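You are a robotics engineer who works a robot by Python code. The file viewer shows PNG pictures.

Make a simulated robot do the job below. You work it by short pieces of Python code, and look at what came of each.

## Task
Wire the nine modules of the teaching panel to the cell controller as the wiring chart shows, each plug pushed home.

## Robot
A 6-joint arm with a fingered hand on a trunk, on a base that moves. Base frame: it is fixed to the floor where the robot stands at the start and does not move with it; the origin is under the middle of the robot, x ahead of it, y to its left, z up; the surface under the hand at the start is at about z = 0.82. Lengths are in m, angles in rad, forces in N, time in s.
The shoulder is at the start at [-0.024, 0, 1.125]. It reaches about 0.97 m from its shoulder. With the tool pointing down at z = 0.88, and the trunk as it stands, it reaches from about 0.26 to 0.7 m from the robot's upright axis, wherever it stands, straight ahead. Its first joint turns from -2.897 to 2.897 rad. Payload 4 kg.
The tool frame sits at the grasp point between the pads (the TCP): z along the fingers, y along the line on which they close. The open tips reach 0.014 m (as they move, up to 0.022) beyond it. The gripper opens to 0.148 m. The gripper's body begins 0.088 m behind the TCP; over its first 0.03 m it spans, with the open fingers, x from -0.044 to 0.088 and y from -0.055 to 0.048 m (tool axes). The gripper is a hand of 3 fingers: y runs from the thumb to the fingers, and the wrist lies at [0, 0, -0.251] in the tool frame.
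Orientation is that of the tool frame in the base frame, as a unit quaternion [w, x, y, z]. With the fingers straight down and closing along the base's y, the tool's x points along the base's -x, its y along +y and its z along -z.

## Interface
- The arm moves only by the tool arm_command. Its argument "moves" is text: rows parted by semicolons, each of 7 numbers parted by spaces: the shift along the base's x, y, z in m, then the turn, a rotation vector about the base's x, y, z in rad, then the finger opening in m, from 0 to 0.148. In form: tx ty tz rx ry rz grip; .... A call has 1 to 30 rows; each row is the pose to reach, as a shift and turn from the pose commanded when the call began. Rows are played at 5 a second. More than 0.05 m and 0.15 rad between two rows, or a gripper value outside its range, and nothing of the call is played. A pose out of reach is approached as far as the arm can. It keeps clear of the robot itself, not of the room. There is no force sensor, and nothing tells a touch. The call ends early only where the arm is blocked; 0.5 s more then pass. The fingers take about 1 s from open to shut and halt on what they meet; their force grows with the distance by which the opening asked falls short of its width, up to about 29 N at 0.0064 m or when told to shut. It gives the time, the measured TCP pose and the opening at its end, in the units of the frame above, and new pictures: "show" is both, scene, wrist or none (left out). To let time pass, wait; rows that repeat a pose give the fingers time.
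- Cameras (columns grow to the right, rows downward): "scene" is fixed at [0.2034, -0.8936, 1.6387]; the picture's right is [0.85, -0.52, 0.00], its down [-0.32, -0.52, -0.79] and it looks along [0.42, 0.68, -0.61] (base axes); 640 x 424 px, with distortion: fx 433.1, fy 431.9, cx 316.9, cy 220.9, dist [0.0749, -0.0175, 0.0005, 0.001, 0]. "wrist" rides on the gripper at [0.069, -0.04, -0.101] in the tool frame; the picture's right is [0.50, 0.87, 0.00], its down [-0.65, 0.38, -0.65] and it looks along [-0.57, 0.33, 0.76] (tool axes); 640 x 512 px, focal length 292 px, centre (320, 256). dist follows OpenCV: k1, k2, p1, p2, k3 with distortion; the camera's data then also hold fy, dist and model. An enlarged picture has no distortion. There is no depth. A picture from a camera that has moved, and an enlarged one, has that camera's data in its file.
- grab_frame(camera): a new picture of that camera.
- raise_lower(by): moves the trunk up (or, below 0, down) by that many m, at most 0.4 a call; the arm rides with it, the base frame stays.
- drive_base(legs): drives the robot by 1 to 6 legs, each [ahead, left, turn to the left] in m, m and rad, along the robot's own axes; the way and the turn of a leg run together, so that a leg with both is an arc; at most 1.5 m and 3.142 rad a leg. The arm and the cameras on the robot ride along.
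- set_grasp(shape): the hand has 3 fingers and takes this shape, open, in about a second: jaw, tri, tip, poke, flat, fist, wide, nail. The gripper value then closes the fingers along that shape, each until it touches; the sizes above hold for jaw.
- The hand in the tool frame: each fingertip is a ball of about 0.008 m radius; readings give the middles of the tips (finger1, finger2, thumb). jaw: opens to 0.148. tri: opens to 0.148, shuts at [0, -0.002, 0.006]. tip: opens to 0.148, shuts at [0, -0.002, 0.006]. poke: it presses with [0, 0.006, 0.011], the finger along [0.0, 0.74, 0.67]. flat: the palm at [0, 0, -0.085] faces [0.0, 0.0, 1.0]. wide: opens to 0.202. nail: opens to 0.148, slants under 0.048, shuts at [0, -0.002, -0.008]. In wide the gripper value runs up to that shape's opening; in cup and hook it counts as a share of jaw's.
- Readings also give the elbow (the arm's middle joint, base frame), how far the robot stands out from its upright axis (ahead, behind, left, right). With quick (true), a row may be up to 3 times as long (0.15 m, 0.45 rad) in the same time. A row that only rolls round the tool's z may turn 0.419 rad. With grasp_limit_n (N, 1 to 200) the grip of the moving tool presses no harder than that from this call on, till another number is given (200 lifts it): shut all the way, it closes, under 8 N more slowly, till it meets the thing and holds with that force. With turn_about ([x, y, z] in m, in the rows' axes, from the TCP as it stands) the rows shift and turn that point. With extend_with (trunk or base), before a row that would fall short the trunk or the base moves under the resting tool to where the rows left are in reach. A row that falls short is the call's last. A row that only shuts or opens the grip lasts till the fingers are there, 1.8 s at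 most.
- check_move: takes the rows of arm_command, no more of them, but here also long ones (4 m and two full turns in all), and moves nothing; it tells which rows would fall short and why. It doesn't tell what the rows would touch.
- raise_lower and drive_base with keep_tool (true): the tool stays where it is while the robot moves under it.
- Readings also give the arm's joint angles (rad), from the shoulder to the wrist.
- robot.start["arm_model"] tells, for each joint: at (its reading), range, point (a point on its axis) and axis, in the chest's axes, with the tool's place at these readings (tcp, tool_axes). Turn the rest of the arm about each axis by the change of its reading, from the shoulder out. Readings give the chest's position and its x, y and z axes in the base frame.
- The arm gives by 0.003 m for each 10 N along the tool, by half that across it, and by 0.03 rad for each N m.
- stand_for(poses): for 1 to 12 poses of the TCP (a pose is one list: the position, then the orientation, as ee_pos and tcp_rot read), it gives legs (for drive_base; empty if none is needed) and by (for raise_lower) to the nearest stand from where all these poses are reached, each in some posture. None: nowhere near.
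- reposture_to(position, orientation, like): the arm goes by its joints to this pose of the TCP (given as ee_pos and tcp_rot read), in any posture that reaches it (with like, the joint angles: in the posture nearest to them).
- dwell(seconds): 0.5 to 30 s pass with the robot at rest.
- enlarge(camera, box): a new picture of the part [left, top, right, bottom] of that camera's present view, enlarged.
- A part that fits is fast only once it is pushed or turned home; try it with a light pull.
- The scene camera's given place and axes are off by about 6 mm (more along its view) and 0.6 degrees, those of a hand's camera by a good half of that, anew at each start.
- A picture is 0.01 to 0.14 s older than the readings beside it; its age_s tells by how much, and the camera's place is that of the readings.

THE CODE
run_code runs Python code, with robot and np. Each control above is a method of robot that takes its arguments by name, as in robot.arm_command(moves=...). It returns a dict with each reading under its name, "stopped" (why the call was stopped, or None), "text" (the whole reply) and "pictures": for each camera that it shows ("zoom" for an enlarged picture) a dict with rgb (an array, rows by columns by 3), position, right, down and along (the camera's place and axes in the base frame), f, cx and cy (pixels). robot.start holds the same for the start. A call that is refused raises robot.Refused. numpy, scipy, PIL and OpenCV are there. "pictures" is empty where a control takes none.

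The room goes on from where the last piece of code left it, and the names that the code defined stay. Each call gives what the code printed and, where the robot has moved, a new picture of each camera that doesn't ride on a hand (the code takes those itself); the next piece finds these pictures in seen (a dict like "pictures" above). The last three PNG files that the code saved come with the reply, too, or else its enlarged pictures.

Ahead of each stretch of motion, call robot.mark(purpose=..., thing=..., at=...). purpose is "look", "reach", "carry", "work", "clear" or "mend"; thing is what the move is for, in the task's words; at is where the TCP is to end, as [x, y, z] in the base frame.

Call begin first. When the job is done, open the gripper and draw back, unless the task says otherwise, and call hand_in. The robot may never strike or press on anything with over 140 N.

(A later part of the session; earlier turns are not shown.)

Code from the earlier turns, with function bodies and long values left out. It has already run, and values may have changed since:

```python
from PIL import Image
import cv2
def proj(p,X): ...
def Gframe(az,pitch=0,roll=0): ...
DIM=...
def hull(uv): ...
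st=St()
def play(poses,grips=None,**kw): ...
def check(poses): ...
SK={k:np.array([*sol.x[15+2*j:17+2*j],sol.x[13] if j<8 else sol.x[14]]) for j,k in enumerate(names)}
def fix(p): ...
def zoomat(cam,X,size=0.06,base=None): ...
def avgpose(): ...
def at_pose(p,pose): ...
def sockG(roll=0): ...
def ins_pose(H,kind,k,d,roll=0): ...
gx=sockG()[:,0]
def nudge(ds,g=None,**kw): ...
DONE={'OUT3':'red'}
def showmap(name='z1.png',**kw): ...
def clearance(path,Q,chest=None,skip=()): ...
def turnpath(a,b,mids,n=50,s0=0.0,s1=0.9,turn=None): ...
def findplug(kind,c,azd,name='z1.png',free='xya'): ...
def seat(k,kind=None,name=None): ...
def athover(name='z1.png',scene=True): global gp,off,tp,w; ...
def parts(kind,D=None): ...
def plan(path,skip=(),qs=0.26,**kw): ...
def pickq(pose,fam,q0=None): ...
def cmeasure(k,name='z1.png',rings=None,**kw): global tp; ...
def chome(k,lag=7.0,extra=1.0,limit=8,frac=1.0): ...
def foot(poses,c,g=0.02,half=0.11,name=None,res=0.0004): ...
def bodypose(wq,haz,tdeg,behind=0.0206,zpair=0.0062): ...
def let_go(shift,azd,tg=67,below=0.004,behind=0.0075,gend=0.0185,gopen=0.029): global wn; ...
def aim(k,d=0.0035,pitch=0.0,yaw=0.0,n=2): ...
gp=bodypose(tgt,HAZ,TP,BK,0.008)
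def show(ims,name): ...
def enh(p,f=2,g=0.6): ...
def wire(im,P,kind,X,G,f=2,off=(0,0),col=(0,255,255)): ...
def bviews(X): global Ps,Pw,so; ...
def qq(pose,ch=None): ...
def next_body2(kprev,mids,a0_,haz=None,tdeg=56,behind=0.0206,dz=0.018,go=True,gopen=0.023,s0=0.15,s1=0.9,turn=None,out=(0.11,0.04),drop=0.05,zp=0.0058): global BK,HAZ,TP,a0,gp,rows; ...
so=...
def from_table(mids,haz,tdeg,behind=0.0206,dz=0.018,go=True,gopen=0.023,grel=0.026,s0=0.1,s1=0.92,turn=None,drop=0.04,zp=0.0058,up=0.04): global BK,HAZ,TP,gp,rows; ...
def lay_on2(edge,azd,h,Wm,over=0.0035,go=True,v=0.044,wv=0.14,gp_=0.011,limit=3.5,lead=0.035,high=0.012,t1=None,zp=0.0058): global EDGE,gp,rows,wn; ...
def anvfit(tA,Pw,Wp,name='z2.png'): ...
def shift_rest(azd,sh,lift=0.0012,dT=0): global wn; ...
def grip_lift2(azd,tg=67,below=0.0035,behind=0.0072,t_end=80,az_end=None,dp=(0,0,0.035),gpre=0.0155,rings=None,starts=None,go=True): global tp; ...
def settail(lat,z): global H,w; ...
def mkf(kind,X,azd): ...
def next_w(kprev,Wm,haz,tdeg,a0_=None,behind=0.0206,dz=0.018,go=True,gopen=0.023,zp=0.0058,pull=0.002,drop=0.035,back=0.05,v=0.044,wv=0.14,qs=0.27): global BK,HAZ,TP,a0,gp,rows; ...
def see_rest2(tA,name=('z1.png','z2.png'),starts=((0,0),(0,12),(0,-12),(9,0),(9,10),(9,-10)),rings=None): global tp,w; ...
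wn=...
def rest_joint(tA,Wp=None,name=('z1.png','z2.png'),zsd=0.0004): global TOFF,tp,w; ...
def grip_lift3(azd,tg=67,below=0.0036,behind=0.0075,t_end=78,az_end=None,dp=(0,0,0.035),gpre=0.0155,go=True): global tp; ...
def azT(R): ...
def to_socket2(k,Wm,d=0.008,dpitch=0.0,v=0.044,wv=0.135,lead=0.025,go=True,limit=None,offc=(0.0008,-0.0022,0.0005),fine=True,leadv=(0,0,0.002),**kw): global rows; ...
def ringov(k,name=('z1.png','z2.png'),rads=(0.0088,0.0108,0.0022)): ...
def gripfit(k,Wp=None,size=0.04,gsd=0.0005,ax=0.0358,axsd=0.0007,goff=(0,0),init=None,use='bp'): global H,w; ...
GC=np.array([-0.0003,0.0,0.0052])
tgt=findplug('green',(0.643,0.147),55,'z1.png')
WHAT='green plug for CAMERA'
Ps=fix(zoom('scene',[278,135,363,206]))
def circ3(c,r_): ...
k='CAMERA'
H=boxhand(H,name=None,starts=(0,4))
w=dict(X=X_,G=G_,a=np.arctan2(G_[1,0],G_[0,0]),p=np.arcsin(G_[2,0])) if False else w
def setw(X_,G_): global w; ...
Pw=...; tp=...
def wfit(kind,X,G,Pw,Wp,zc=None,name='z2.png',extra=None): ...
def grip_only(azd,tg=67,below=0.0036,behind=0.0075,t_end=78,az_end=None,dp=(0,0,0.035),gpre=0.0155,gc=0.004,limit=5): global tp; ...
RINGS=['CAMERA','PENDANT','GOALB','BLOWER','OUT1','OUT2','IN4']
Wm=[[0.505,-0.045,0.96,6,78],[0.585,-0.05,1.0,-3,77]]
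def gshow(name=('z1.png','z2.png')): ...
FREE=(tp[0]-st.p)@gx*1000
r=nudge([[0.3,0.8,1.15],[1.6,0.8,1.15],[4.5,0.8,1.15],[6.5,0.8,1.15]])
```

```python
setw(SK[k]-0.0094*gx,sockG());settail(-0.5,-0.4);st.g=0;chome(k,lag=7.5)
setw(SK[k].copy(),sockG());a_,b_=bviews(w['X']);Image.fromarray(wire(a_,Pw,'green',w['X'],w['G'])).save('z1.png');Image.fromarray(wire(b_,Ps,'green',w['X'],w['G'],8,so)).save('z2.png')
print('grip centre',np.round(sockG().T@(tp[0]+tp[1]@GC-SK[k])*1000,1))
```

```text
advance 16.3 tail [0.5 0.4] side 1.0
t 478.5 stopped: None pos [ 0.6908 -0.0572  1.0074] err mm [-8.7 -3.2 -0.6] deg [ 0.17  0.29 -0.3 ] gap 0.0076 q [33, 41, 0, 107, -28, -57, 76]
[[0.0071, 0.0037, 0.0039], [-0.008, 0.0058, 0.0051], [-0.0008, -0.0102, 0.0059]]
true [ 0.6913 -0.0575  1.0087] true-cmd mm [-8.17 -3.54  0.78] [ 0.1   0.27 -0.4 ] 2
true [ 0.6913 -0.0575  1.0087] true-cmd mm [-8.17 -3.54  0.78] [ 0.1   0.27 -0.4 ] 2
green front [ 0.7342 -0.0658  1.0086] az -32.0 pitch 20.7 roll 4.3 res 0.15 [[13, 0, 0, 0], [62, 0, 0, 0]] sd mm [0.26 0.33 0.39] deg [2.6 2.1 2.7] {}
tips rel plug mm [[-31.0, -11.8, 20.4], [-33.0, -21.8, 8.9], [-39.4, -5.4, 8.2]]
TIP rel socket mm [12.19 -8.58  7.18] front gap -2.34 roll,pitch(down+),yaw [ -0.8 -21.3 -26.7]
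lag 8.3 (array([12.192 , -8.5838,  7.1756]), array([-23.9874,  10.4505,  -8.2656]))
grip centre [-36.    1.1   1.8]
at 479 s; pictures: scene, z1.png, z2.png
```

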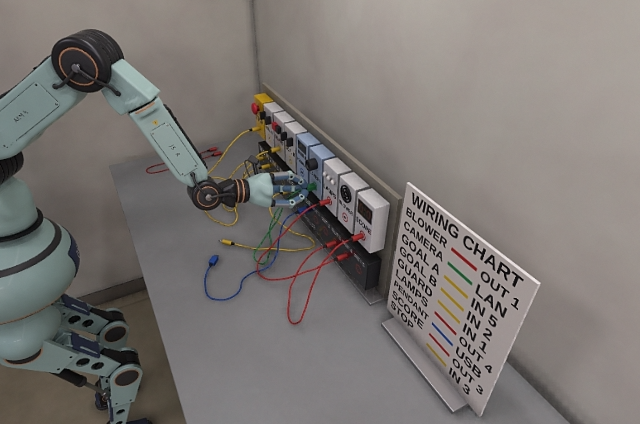

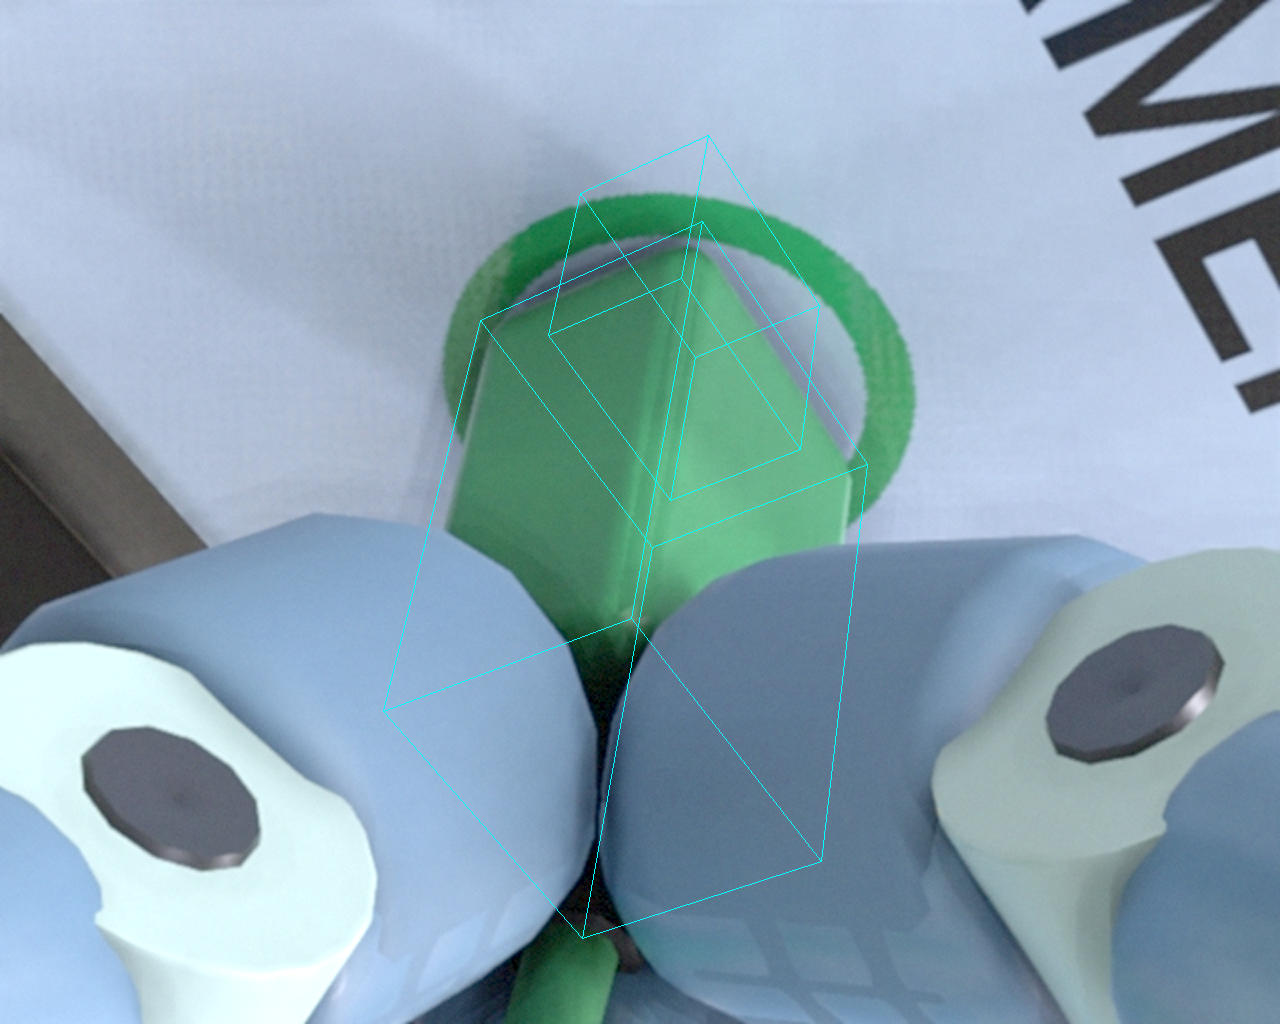

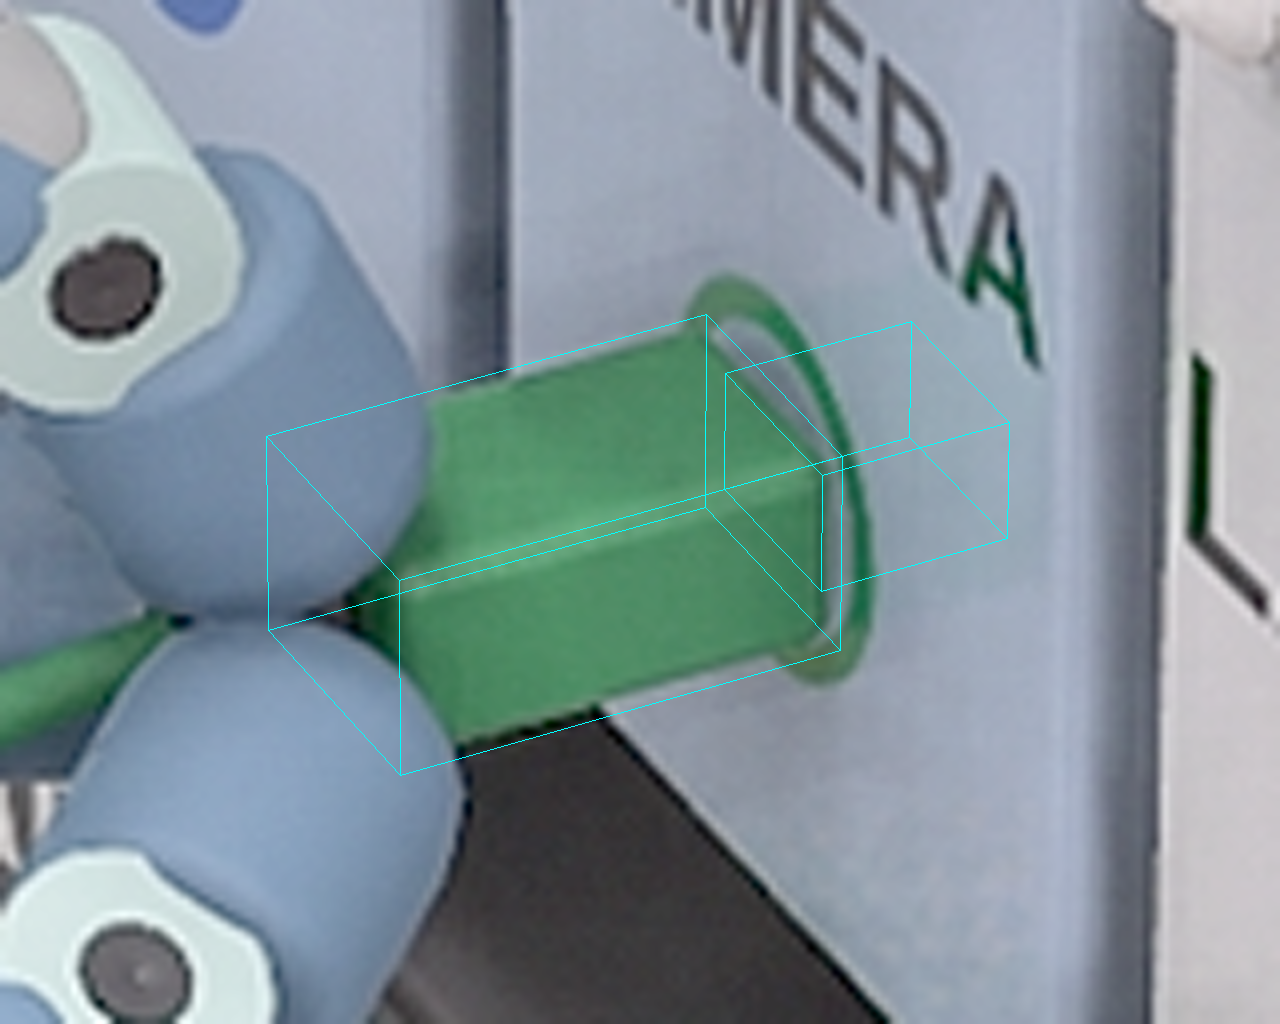

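```python
DONE['CAMERA']='green'
tgt=findplug('yellow',(0.504,0.05),134,'z1.png');WHAT='yellow plug for GOAL A'
Wm=[[0.575,-0.042,1.025,0,70],[0.52,-0.02,1.02,35,56],[0.49,0.02,0.98,78,45],[0.495,0.05,0.93,108,42]]
next_w('CAMERA',Wm,np.degrees(tgt['a'])-11,41,behind=0.0198,go=False,drop=0.03)
foot([gp],(0.54,0.0),0.022,name='z2.png');clearance([gp,gp],[pickq(gp,-1)]*2)
```

```text
yellow front [0.4964 0.0594 0.8273] az 129.9 pitch 0.0 roll -0.0 res 0.09 [[91, 0, 19, 0]] sd mm [0.12 0.11 0.01] deg [0.  0.  0.3] {}
q start [33, 41, 0, 108, -28, -58, 76] end [32, 60, 0, 65, -158, -87, 79] min|q6| 58 limit margin 6 ikerr 0.0000
clear {'panel': (0.02, 'tips', 0.0), 'knobs': (0.022, 'knuckle', 0.0), 'plugs': (0.042, 'wrist', 1.0)}
21 rows
every row is in reach
[[0.668, -0.053, 1.011, -9], [0.625, -0.05, 1.018, -8], [0.588, -0.045, 1.024, -2], [0.564, -0.039, 1.026, 3], [0.551, -0.035, 1.026, 10], [0.54, -0.031, 1.025, 18], [0.531, -0.027, 1.024, 25], [0.523, -0.022, 1.021, 32], [0.514, -0.016, 1.017, 40], [0.507, -0.01, 1.011, 47], [0.501, -0.003, 1.005, 55], [0.497, 0.004, 0.998, 62], [0.493, 0.011, 0.99, 70], [0.49, 0.02, 0.98, 77], [0.489, 0.029, 0.97, 85], [0.489, 0.038, 0.959, 93], [0.491, 0.045, 0.946, 101], [0.496, 0.05, 0.927, 109], [0.505, 0.048, 0.899, 116], [0.508, 0.046, 0.866, 118], [0.508, 0.046, 0.853, 118]]
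clear {'knobs': (0.041, 'wrist', 1.0), 'plugs': (0.027, 'wrist', 0.0), 'table': (0.049, 'palm', 1.0)}
at 479 s; pictures: scene, z1.png, z2.png
```

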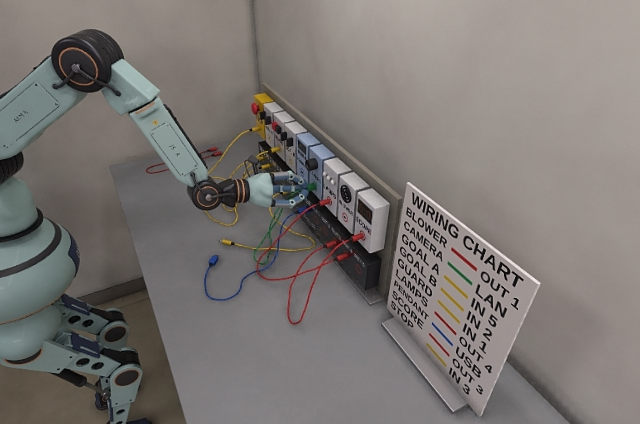

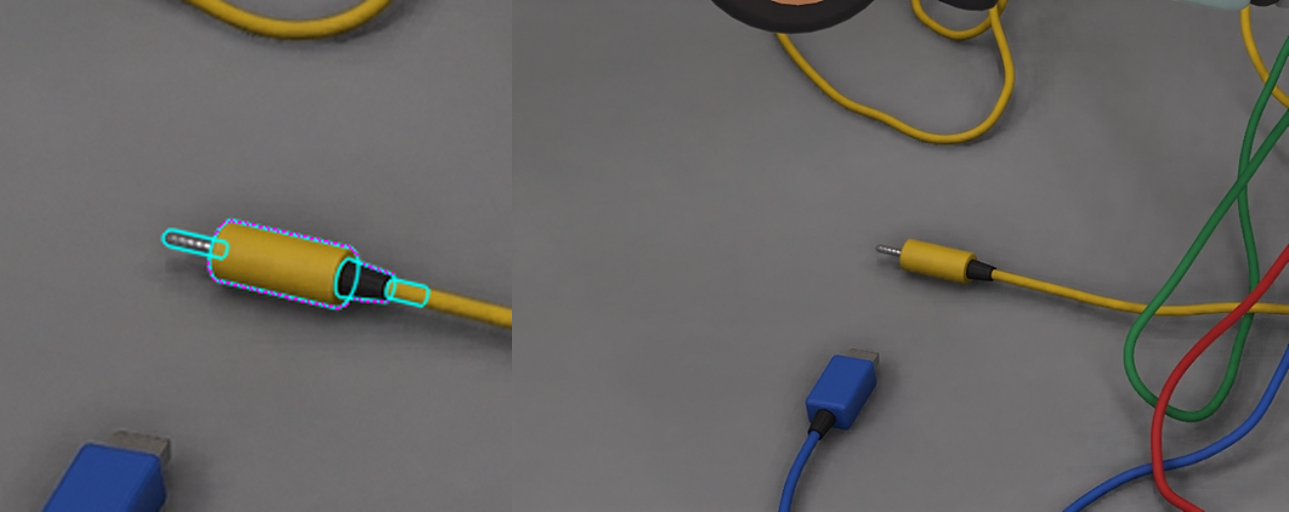

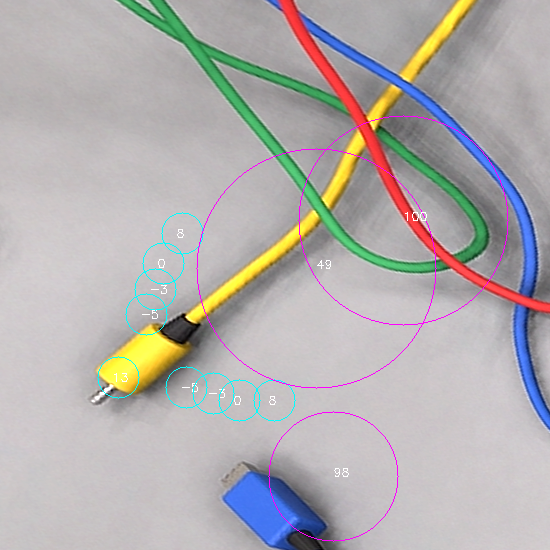

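```python
if next_w('CAMERA',Wm,120,43,behind=0.0198,drop=0.03):
    im=seat('CAMERA');athover();show([im],'z2.png')
    tA=findplug('blue',(0.447,-0.005),46,'z3.png')
```

```text
q start [33, 41, 0, 108, -28, -58, 76] end [32, 62, 0, 62, -158, -90, 79] min|q6| 58 limit margin 6 ikerr 0.0000
clear {'panel': (0.02, 'tips', 0.0), 'knobs': (0.022, 'knuckle', 0.0), 'plugs': (0.034, 'wrist', 1.0)}
21 rows
every row is in reach
t 479.2 stopped: None pos [ 0.6913 -0.0584  1.0068] err mm [ 2.7 -3.7 -1.2] deg [ 0.01  0.02 -0.04] gap 0.0071 q [33, 41, 0, 108, -28, -58, 76]
t 484.6 stopped: None pos [0.5059 0.0441 0.8539] err mm [-2.1 -2.   1. ] deg [ 0.13  0.09 -0.04] gap 0.0223 q [33, 62, 0, 62, -158, -90, 78]
CAMERA front gap mm 0.75 [94, 0, 7, 0]
yellow front [0.4954 0.0607 0.8273] az 130.2 pitch -0.0 roll 0.0 res 0.04 [[107, 0, 45, 0]] sd mm [0.07 0.07 0.01] deg [0.  0.  0.2] {}
yellow front [0.4965 0.0594 0.8273] az 129.8 pitch -0.0 roll 0.0 res 0.13 [[38, 0, 0, 0]] sd mm [0.19 0.33 0.01] deg [0.  0.  1.1] {}
yellow front [0.4963 0.0597 0.8273] az 130.2 pitch 0.0 roll 0.0 res 0.04 [[107, 0, 45, 0]] sd mm [0.07 0.07 0.01] deg [0.  0.  0.2] {}
true-cmd [-0.6 -2.2  0.1]
tips rel plug mm [[-0.8, -1.9, 35.0], [-24.8, -13.7, 14.9], [-19.3, 19.1, 14.8]]
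blue front [0.4539 0.0066 0.8274] az 45.5 pitch -0.0 roll 0.0 res 0.16 [[92, 0, 11, 0]] sd mm [0.13 0.13 0.01] deg [0.  0.  0.3] {}
at 485 s; pictures: scene, z1.png, z2.png, z3.png
```

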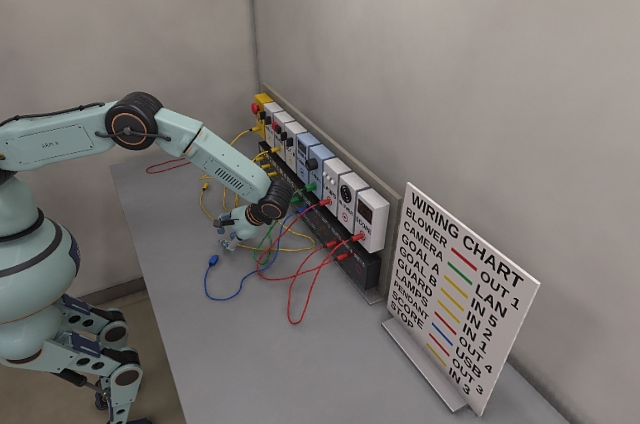

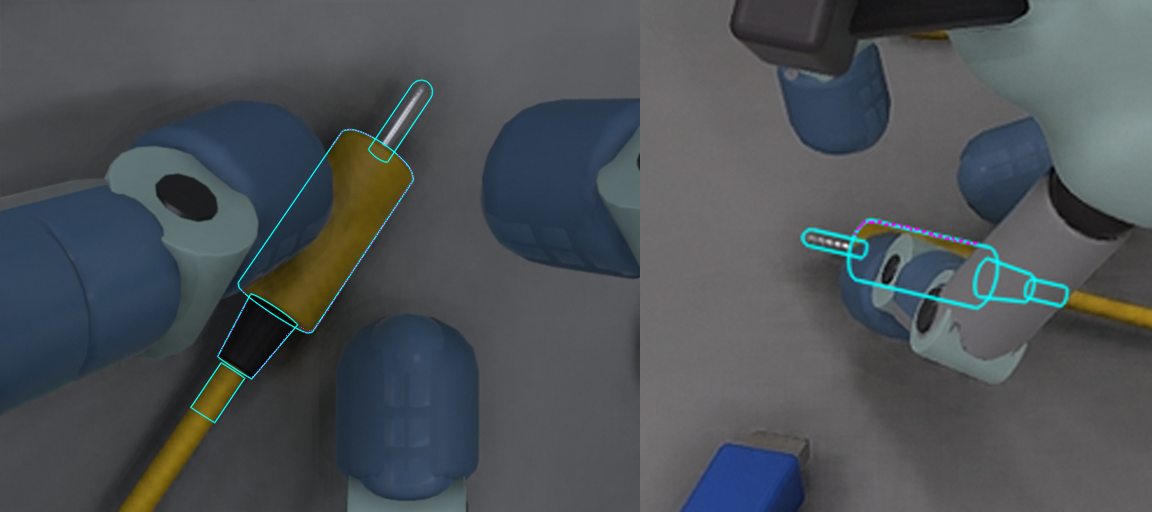

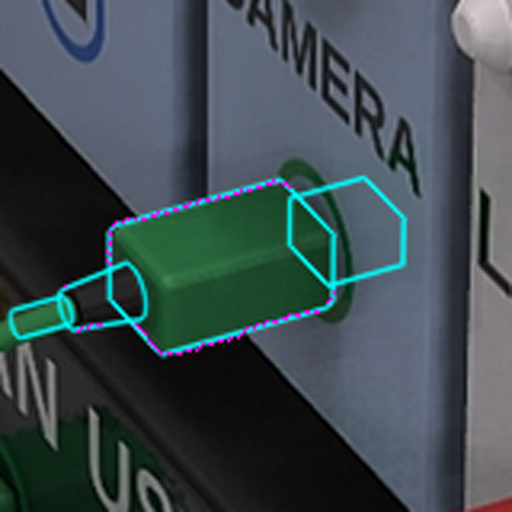

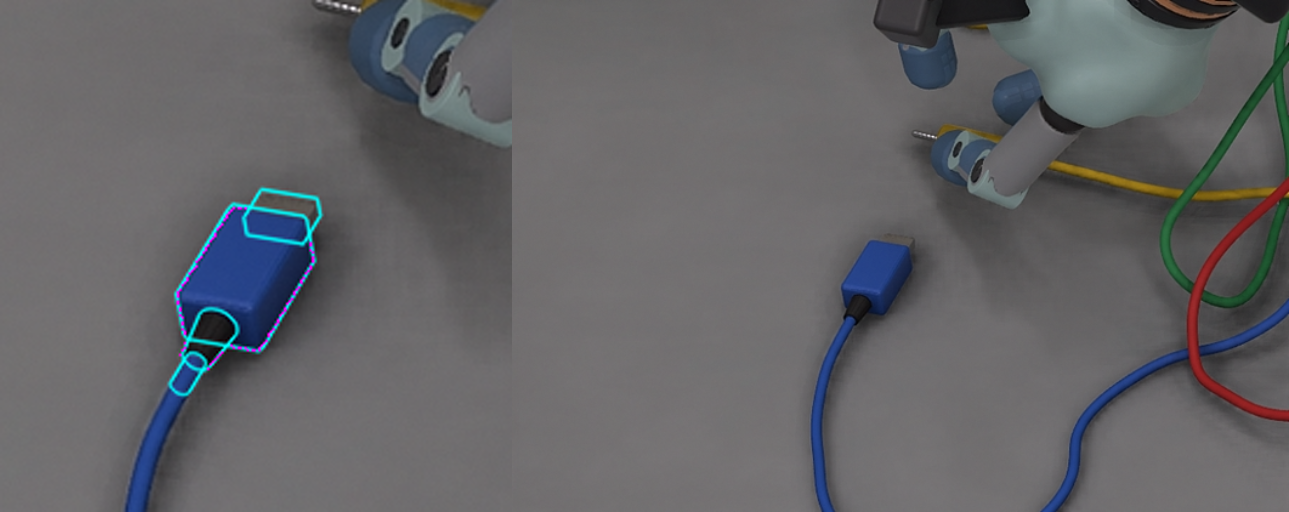

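```python
Ps_old,so_old=Ps,so.copy()
def seatpic(k,f=8):
    P=fix(zoomat('scene',SK[k]));o=proj(P,SK[k]-0.008*gx).astype(int)-[80,64];b_=cv2.resize(enh(P,1)[o[1]:o[1]+128,o[0]:o[0]+160],None,fx=f,fy=f,interpolation=cv2.INTER_CUBIC)
    if 'r' in DIM[DONE[k]]:
        for q_ in parts(DONE[k])[:3:2]: cv2.polylines(b_,[((hull(proj(P,SK[k]+q_@sockG().T))-o)*f).astype(np.int32)],True,(0,255,255),1)
        return b_
    return wire(b_,P,DONE[k],SK[k],sockG(),f,o)
Image.fromarray(seatpic('CAMERA')).save('z1.png');Image.fromarray(seatpic('LAN')).save('z2.png')
```

```text
at 485 s; pictures: z1.png, z2.png
```

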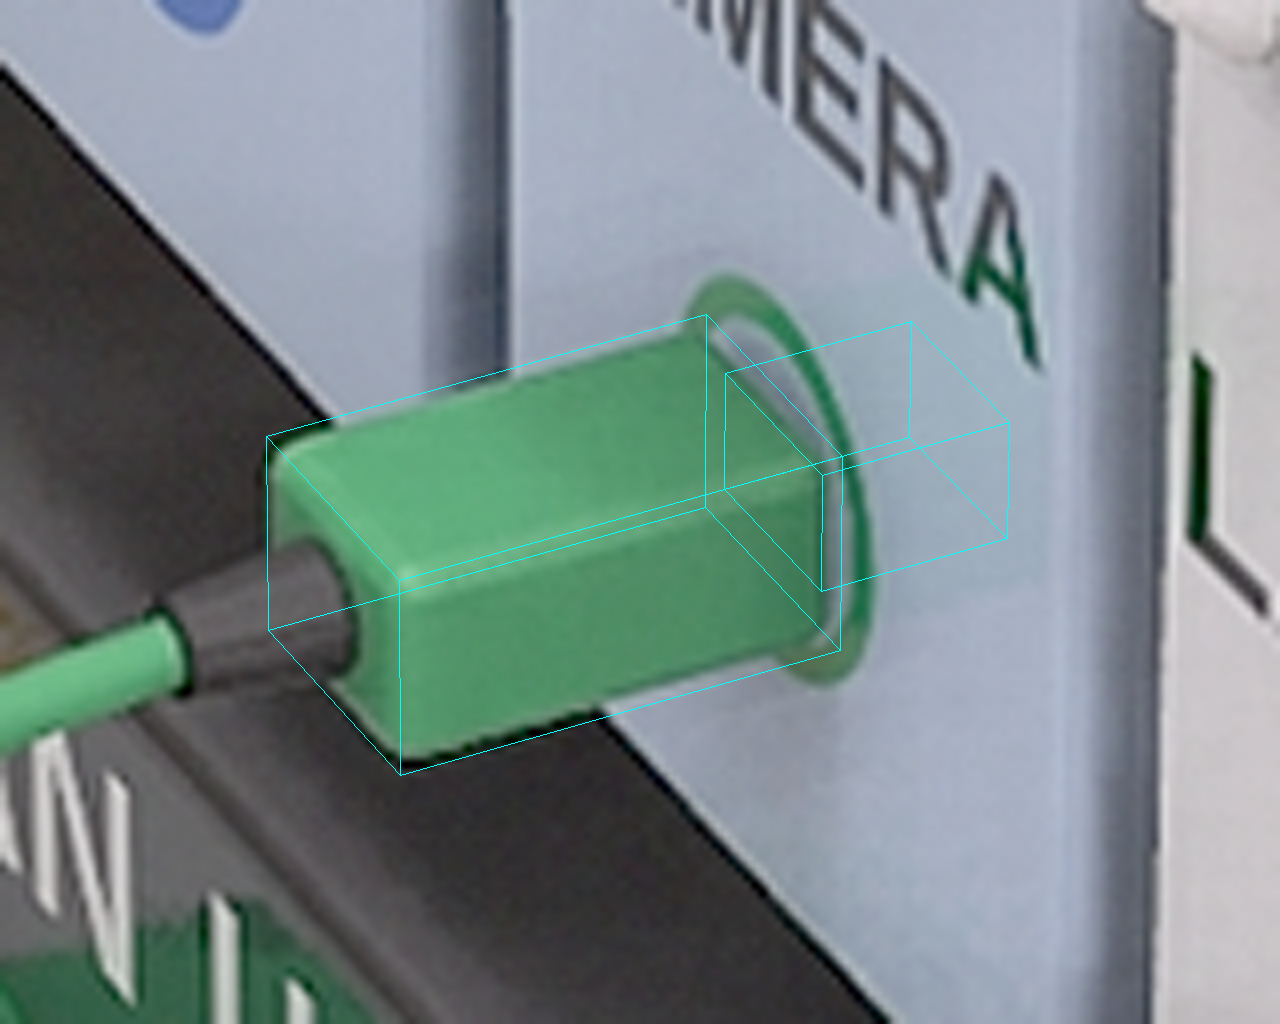

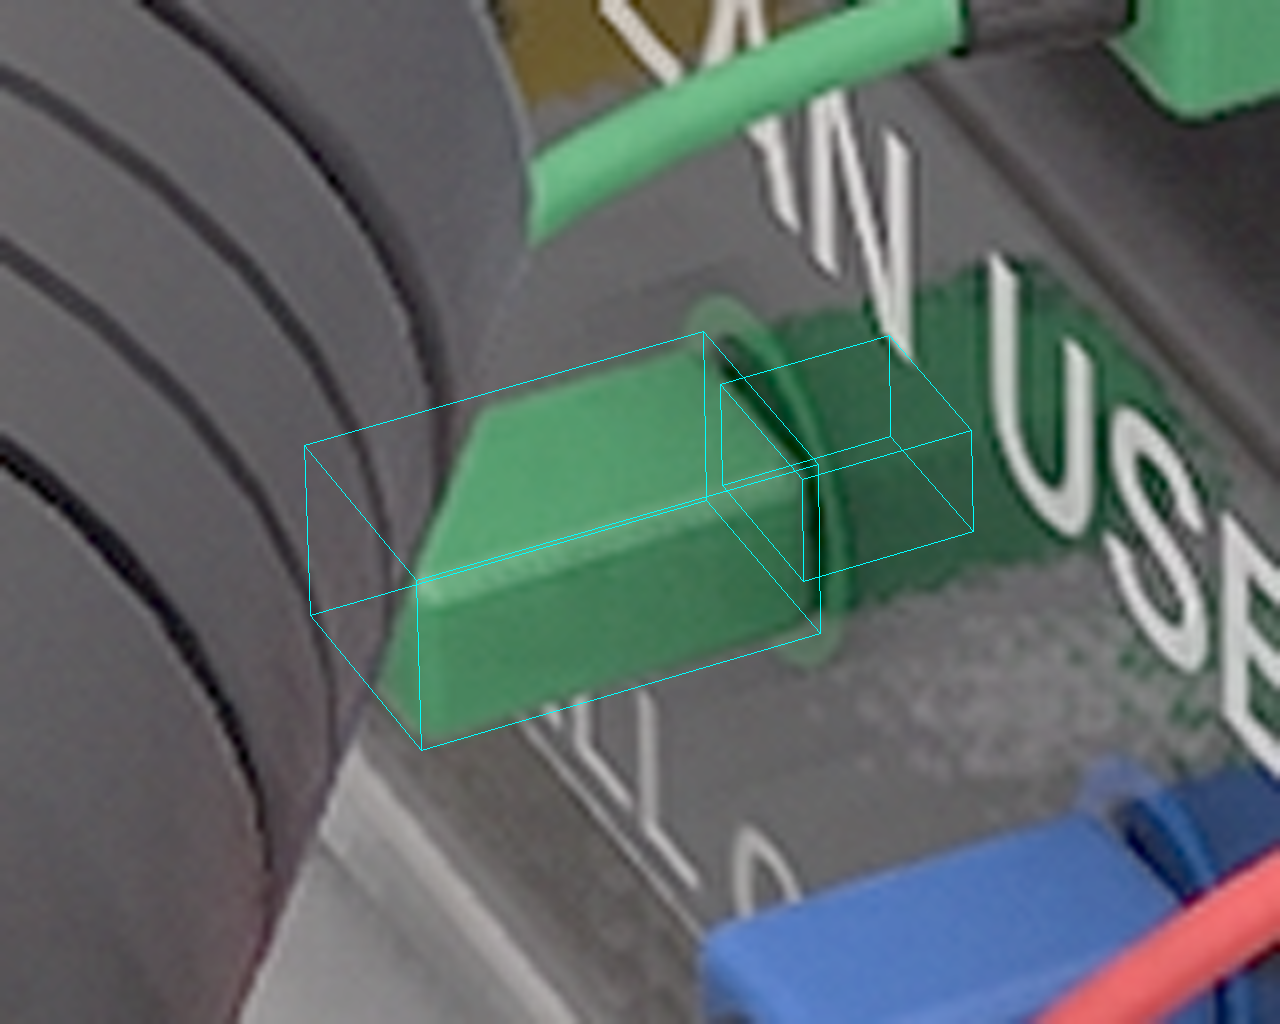

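```python
k='GOALA';cA=tA['X']-0.0139*tA['G'][:,0]
e=tA['X']-0.0277*tA['G'][:,0]+np.array([-0.0005,0.0015,0])
Wm=[[0.503,0.036,0.866,116,43],[0.474,-0.02,0.886,96,45],[0.432,-0.06,0.886,68,47],[0.408,-0.056,0.877,48,48]]
if lay_on2(e,41,0.013,Wm,t1=48,v=0.044,over=0.004,lead=0.028):
    TOFF=np.array([0.001,-0.0005,0.0]);wn=dict(wn,G=Gframe(np.radians(47)));see_rest2(tA)
    im,g=showmap('z3.png',x0=0.25,x1=0.85,y0=-0.3,y1=0.6,res=0.0008)
```

```text
q start [32, 63, 0, 62, -158, -89, 78] end [56, 46, 0, 112, -108, -58, 81] min|q6| 58 limit margin 6 ikerr 0.0000
clear {'panel': (0.059, 'wrist', 0.0), 'knobs': (0.034, 'wrist', 0.0), 'plugs': (0.021, 'wrist', 0.0), 'table': (0.053, 'palm', 0.0)}
13 rows
every row is in reach [0.5086 0.0487 0.8349] [ 0.4382 -0.0079  0.8497]
t 486.5 stopped: None pos [0.5071 0.0448 0.8365] err mm [-1.5 -3.9  1.6] deg [-0.06  0.02 -0.11] gap 0.0164 q [32, 63, 0, 61, -158, -89, 78]
[[0.0102, 0.0063, 0.0042], [-0.0123, 0.0087, 0.0054], [-0.001, -0.0132, 0.0034]] spacing 24.7
t 490.0 stopped: None pos [ 0.4385 -0.009   0.851 ] err mm [ 0.3 -1.1  1.3] deg [-0.2  -0.03  0.13] gap 0.0144 q [55, 46, 0, 111, -108, -58, 81]
[[0.0089, 0.0059, 0.0038], [-0.012, 0.0087, 0.0047], [-0.0002, -0.0127, 0.0048]] spacing 24.4
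scores [130, 130, 130, 130, 129, 129] front [0.4537 0.0063 0.8394] az 49.4 pitch 0.3 true-cmd [ 0.8 -1.5  1.3]
tips rel plug mm [[-11.5, -1.3, 17.0], [-23.9, -12.5, 4.1], [-20.7, 11.7, 3.7]]
front/shoulder rel anvil centre [array([13.5, -0. , 12.1]), array([-14.4,  -2. ,  11.9])]
at 490 s; pictures: scene, z1.png, z2.png, z3.png
```

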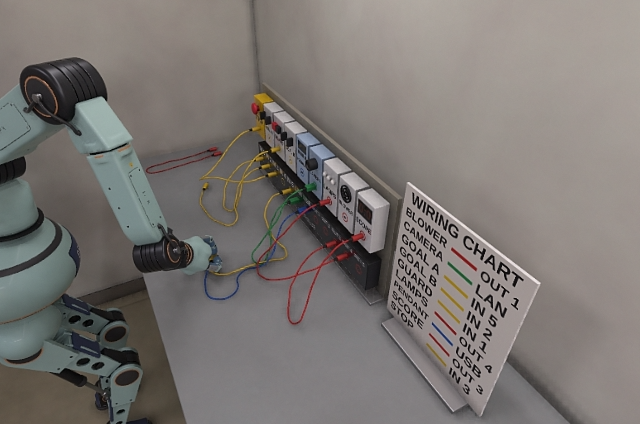

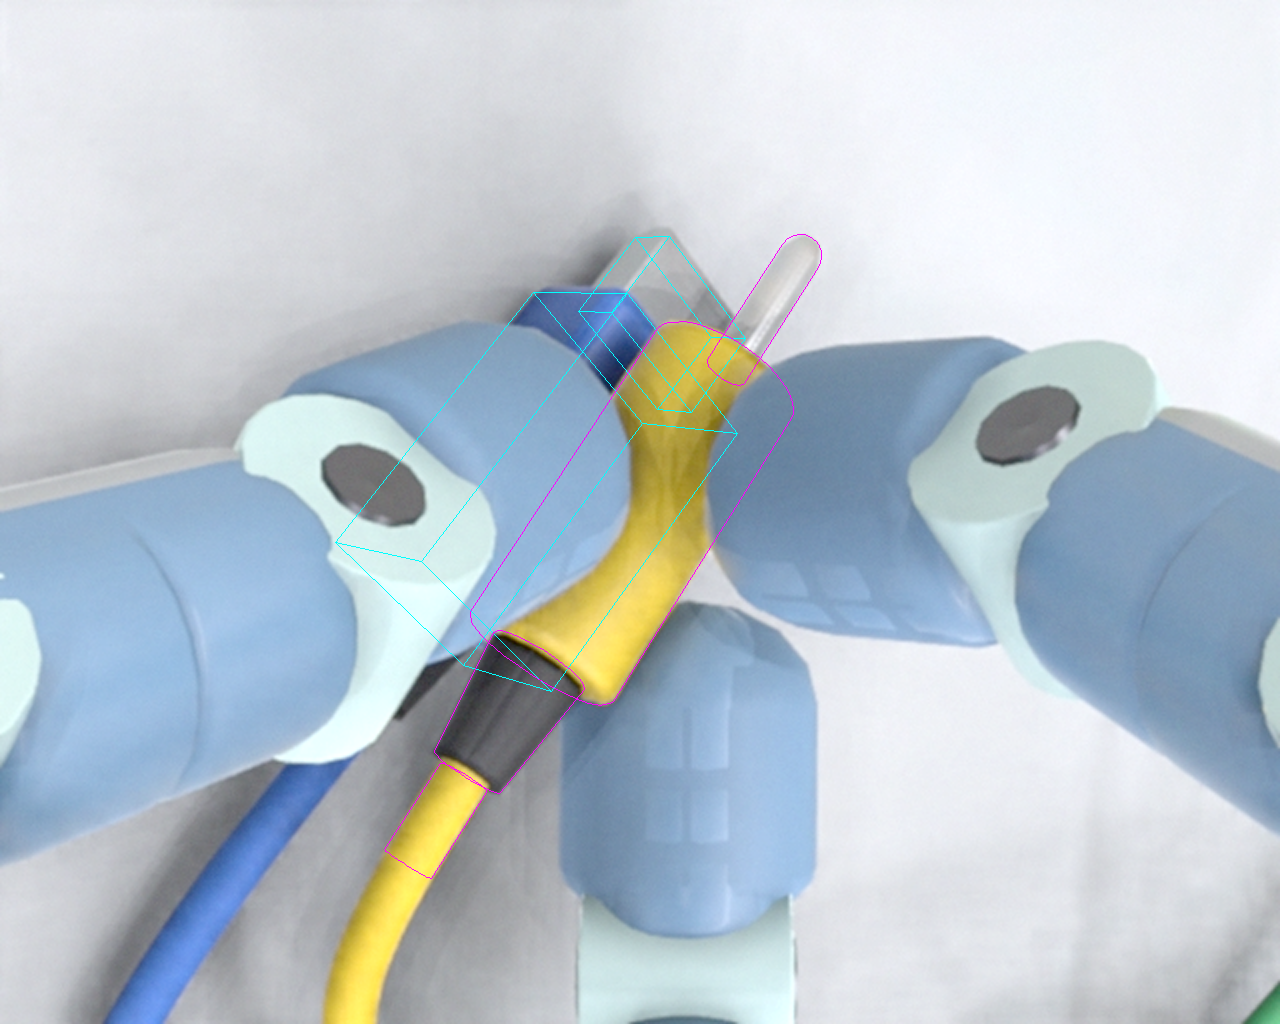

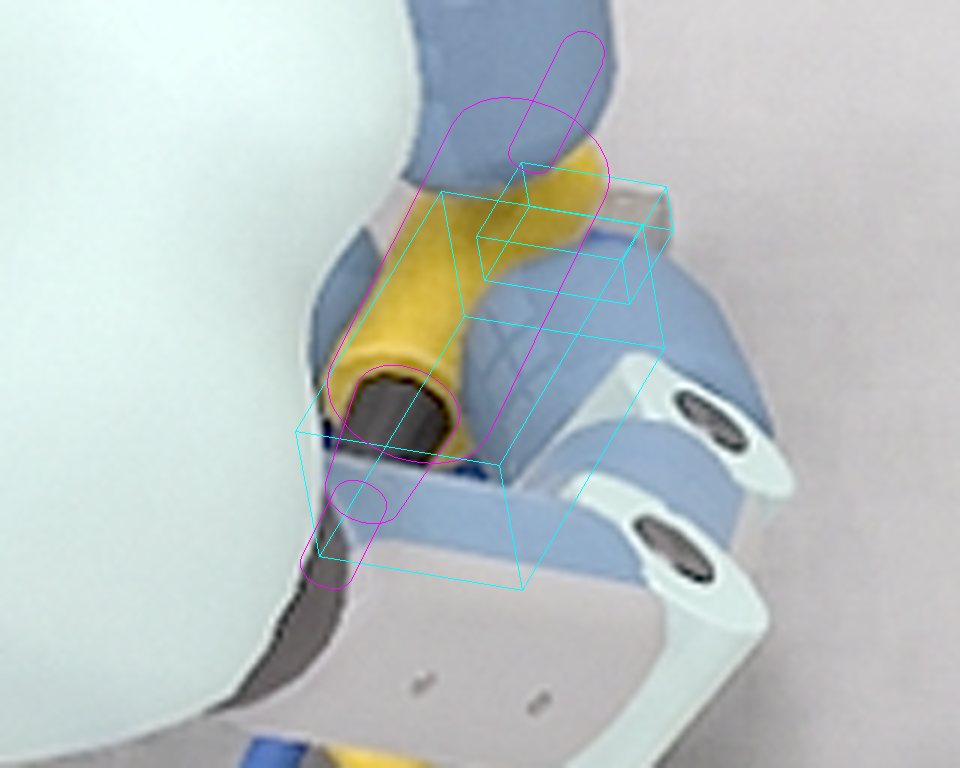

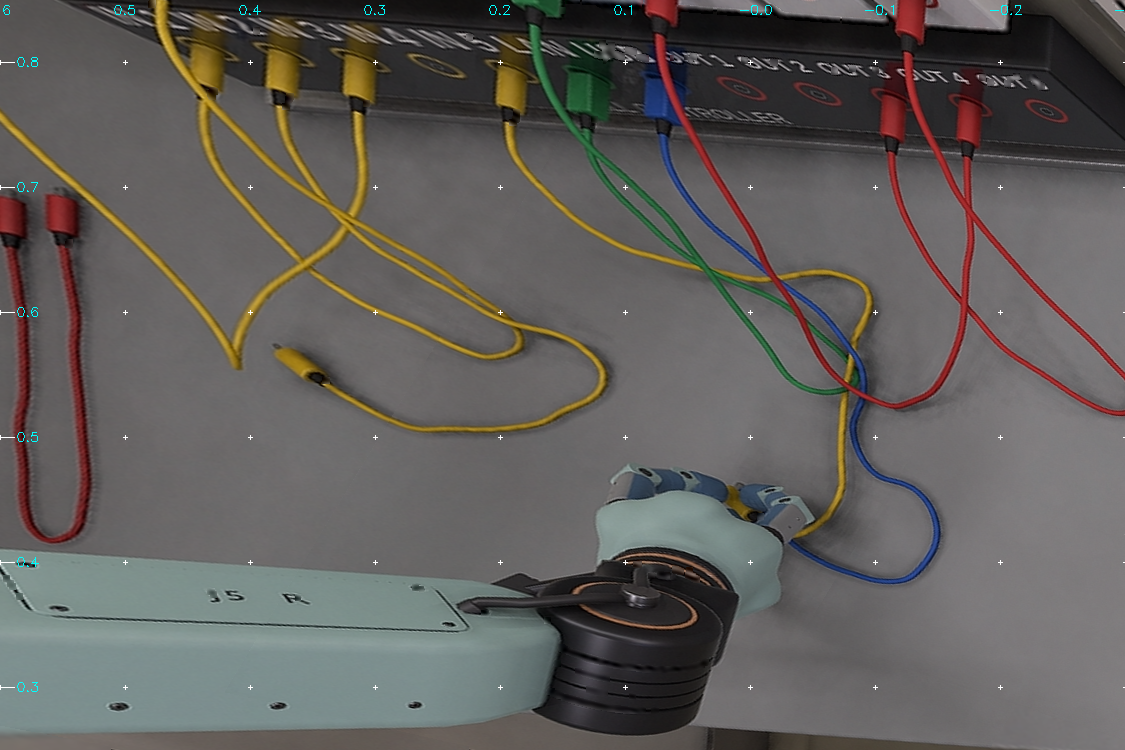

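```python
w['X']=w['X']+[0,0,0.0007];tp=(tp[0]+[0,0,0.0007],tp[1]);TOFF=np.array([0.001,-0.0005,0.0004])
if let_go(tA['G']@np.array([-0.003,0.0012,0]),52,tg=66):
    see_rest2(tA,starts=((0,0),(0,12),(0,-12),(0,24),(6,6)))
```

```text
t 493.1 stopped: None pos [ 0.4248 -0.0248  0.8423] err mm [-0.5 -2.4  0.3] deg [-0.08 -0.28 -0.17] gap 0.0192 q [60, 61, 0, 95, -116, -81, 77]
[[0.0157, 0.0078, 0.0051], [-0.013, 0.0083, 0.005], [0.0003, -0.0178, 0.0055]]
scores [181, 180, 179, 178, 176] front [0.4276 0.0013 0.8459] az 90.5 pitch 22.1 true-cmd [ 0.7 -2.2  0.8]
tips rel plug mm [[-10.8, -5.6, 15.9], [-35.0, -10.0, 1.2], [-18.8, 13.4, -5.7]]
front/shoulder rel anvil centre [array([-8.3, 15.1, 18.5]), array([-26.6,  -3.3,   8. ])]
at 493 s; pictures: scene, z1.png, z2.png
```

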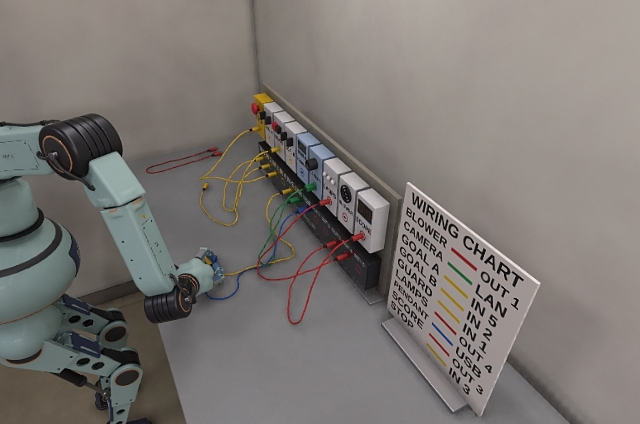

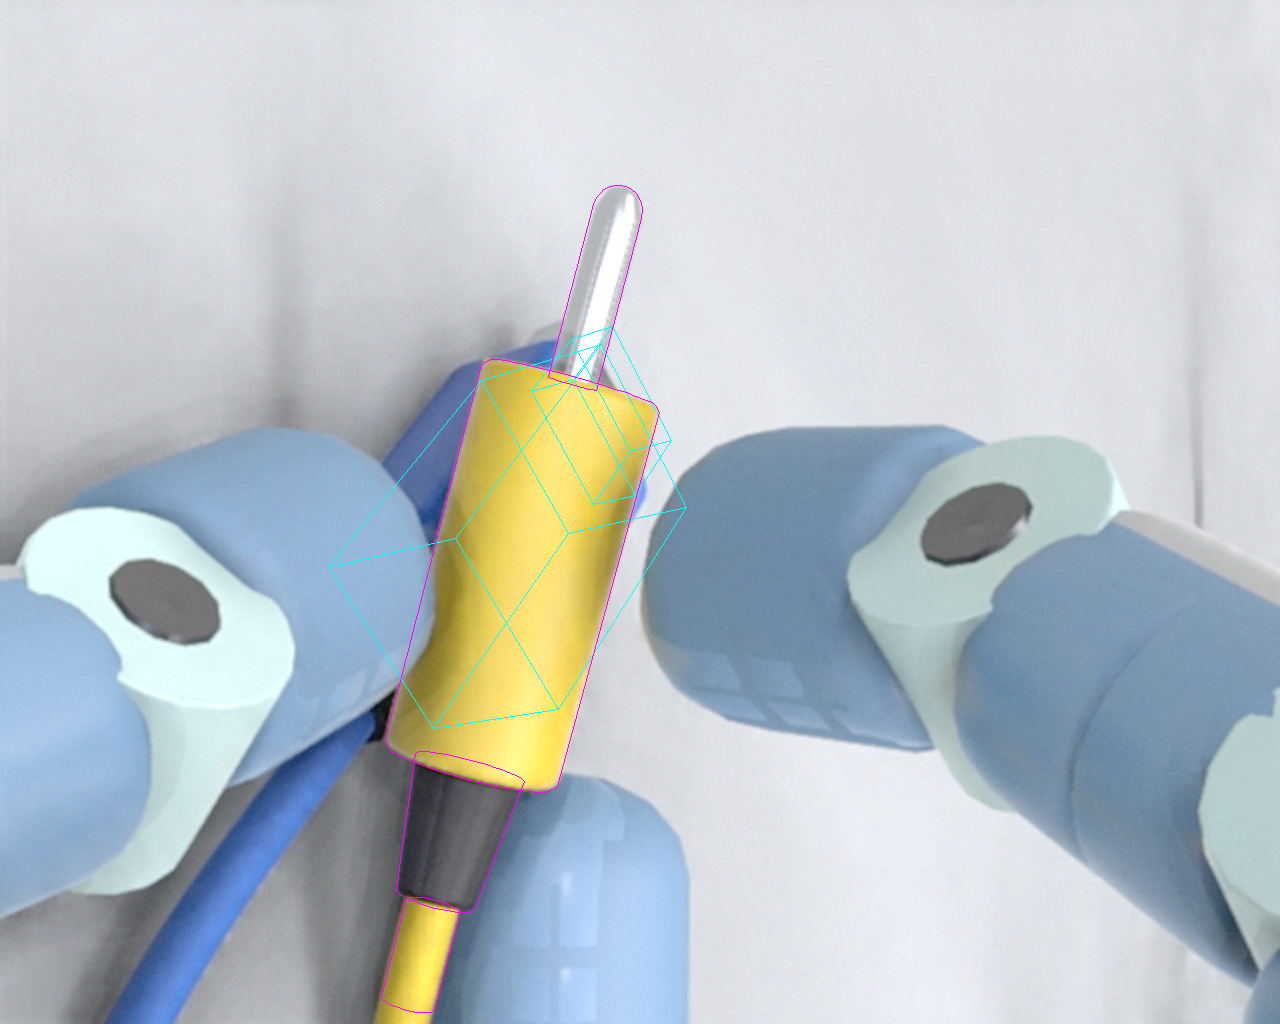

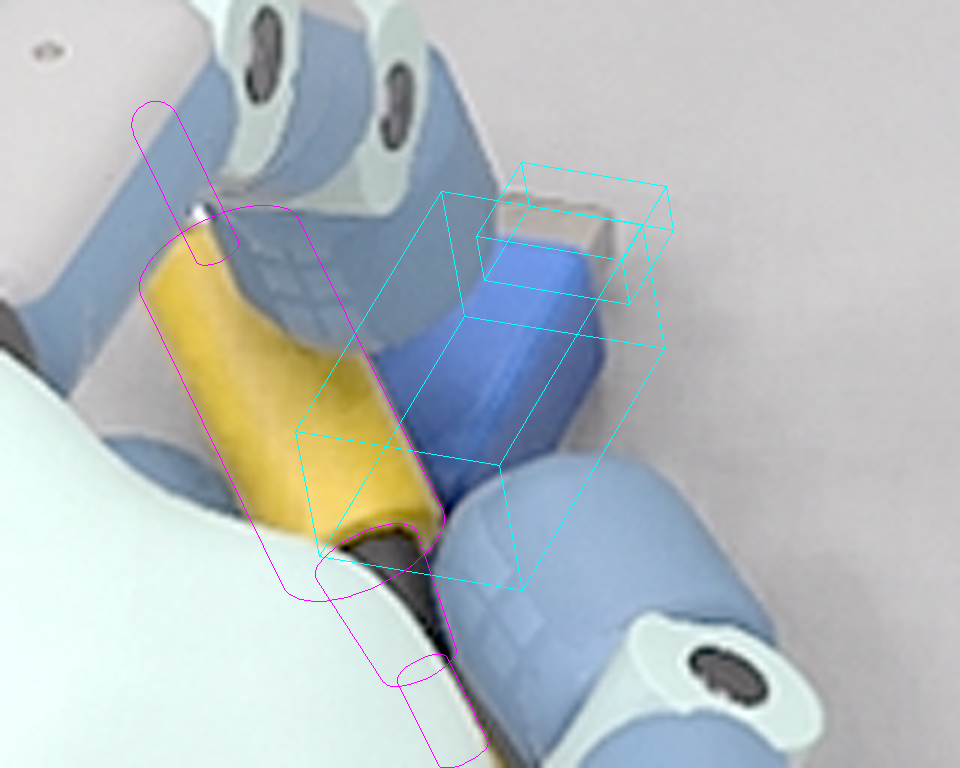

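```python
hov=bodypose(dict(X=np.array([0.4276,-0.002,0]),a=np.radians(92)),92,48,0.0198,0.0058+0.030)
a_=(st.p+[0,0,0.001],st.R.copy());b_=(st.p+[0,0,0.010],st.R.copy())
rows=[a_,a_,b_]+plan(turnpath(b_,hov,[b_[0]+[0,0,0.012]],s0=0.0,s1=1.0))
print(check(rows).split('\n')[0])
robot.mark(purpose='mend',thing=WHAT+': pinch it again after it swung off its rest',at=[float(x) for x in hov[0]])
r=play(rows,[0.03]*4+[0.026]*(len(rows)-4))
pose=avgpose();tp=(pose[0]+TOFF,pose[1]);Pw=at_pose(zoomat('wrist',np.array([0.432,-0.01,0.83]),0.10),tp);Image.fromarray(wire(enh(Pw),Pw,'blue',tA['X'],tA['G'])).save('z1.png')
Ps=fix(zoomat('scene',cA));Image.fromarray(enh(Ps)).save('z2.png')
im,g=showmap('z3.png',x0=0.25,x1=0.85,y0=-0.3,y1=0.6,res=0.0008)
```

```text
q start [60, 59, 0, 96, -116, -81, 77] end [49, 56, 0, 78, -147, -84, 81] min|q6| 81 limit margin 17 ikerr 0.0000
clear {'table': (0.027, 'palm', 0.0)}
8 rows
every row is in reach
t 495.8 stopped: None pos [ 0.4278 -0.0228  0.8661] err mm [-0.4 -2.5  1.1] deg [0.04 0.14 0.16] gap 0.0258 q [49, 56, 0, 78, -148, -84, 81]
at 496 s; pictures: scene, z1.png, z2.png, z3.png
```

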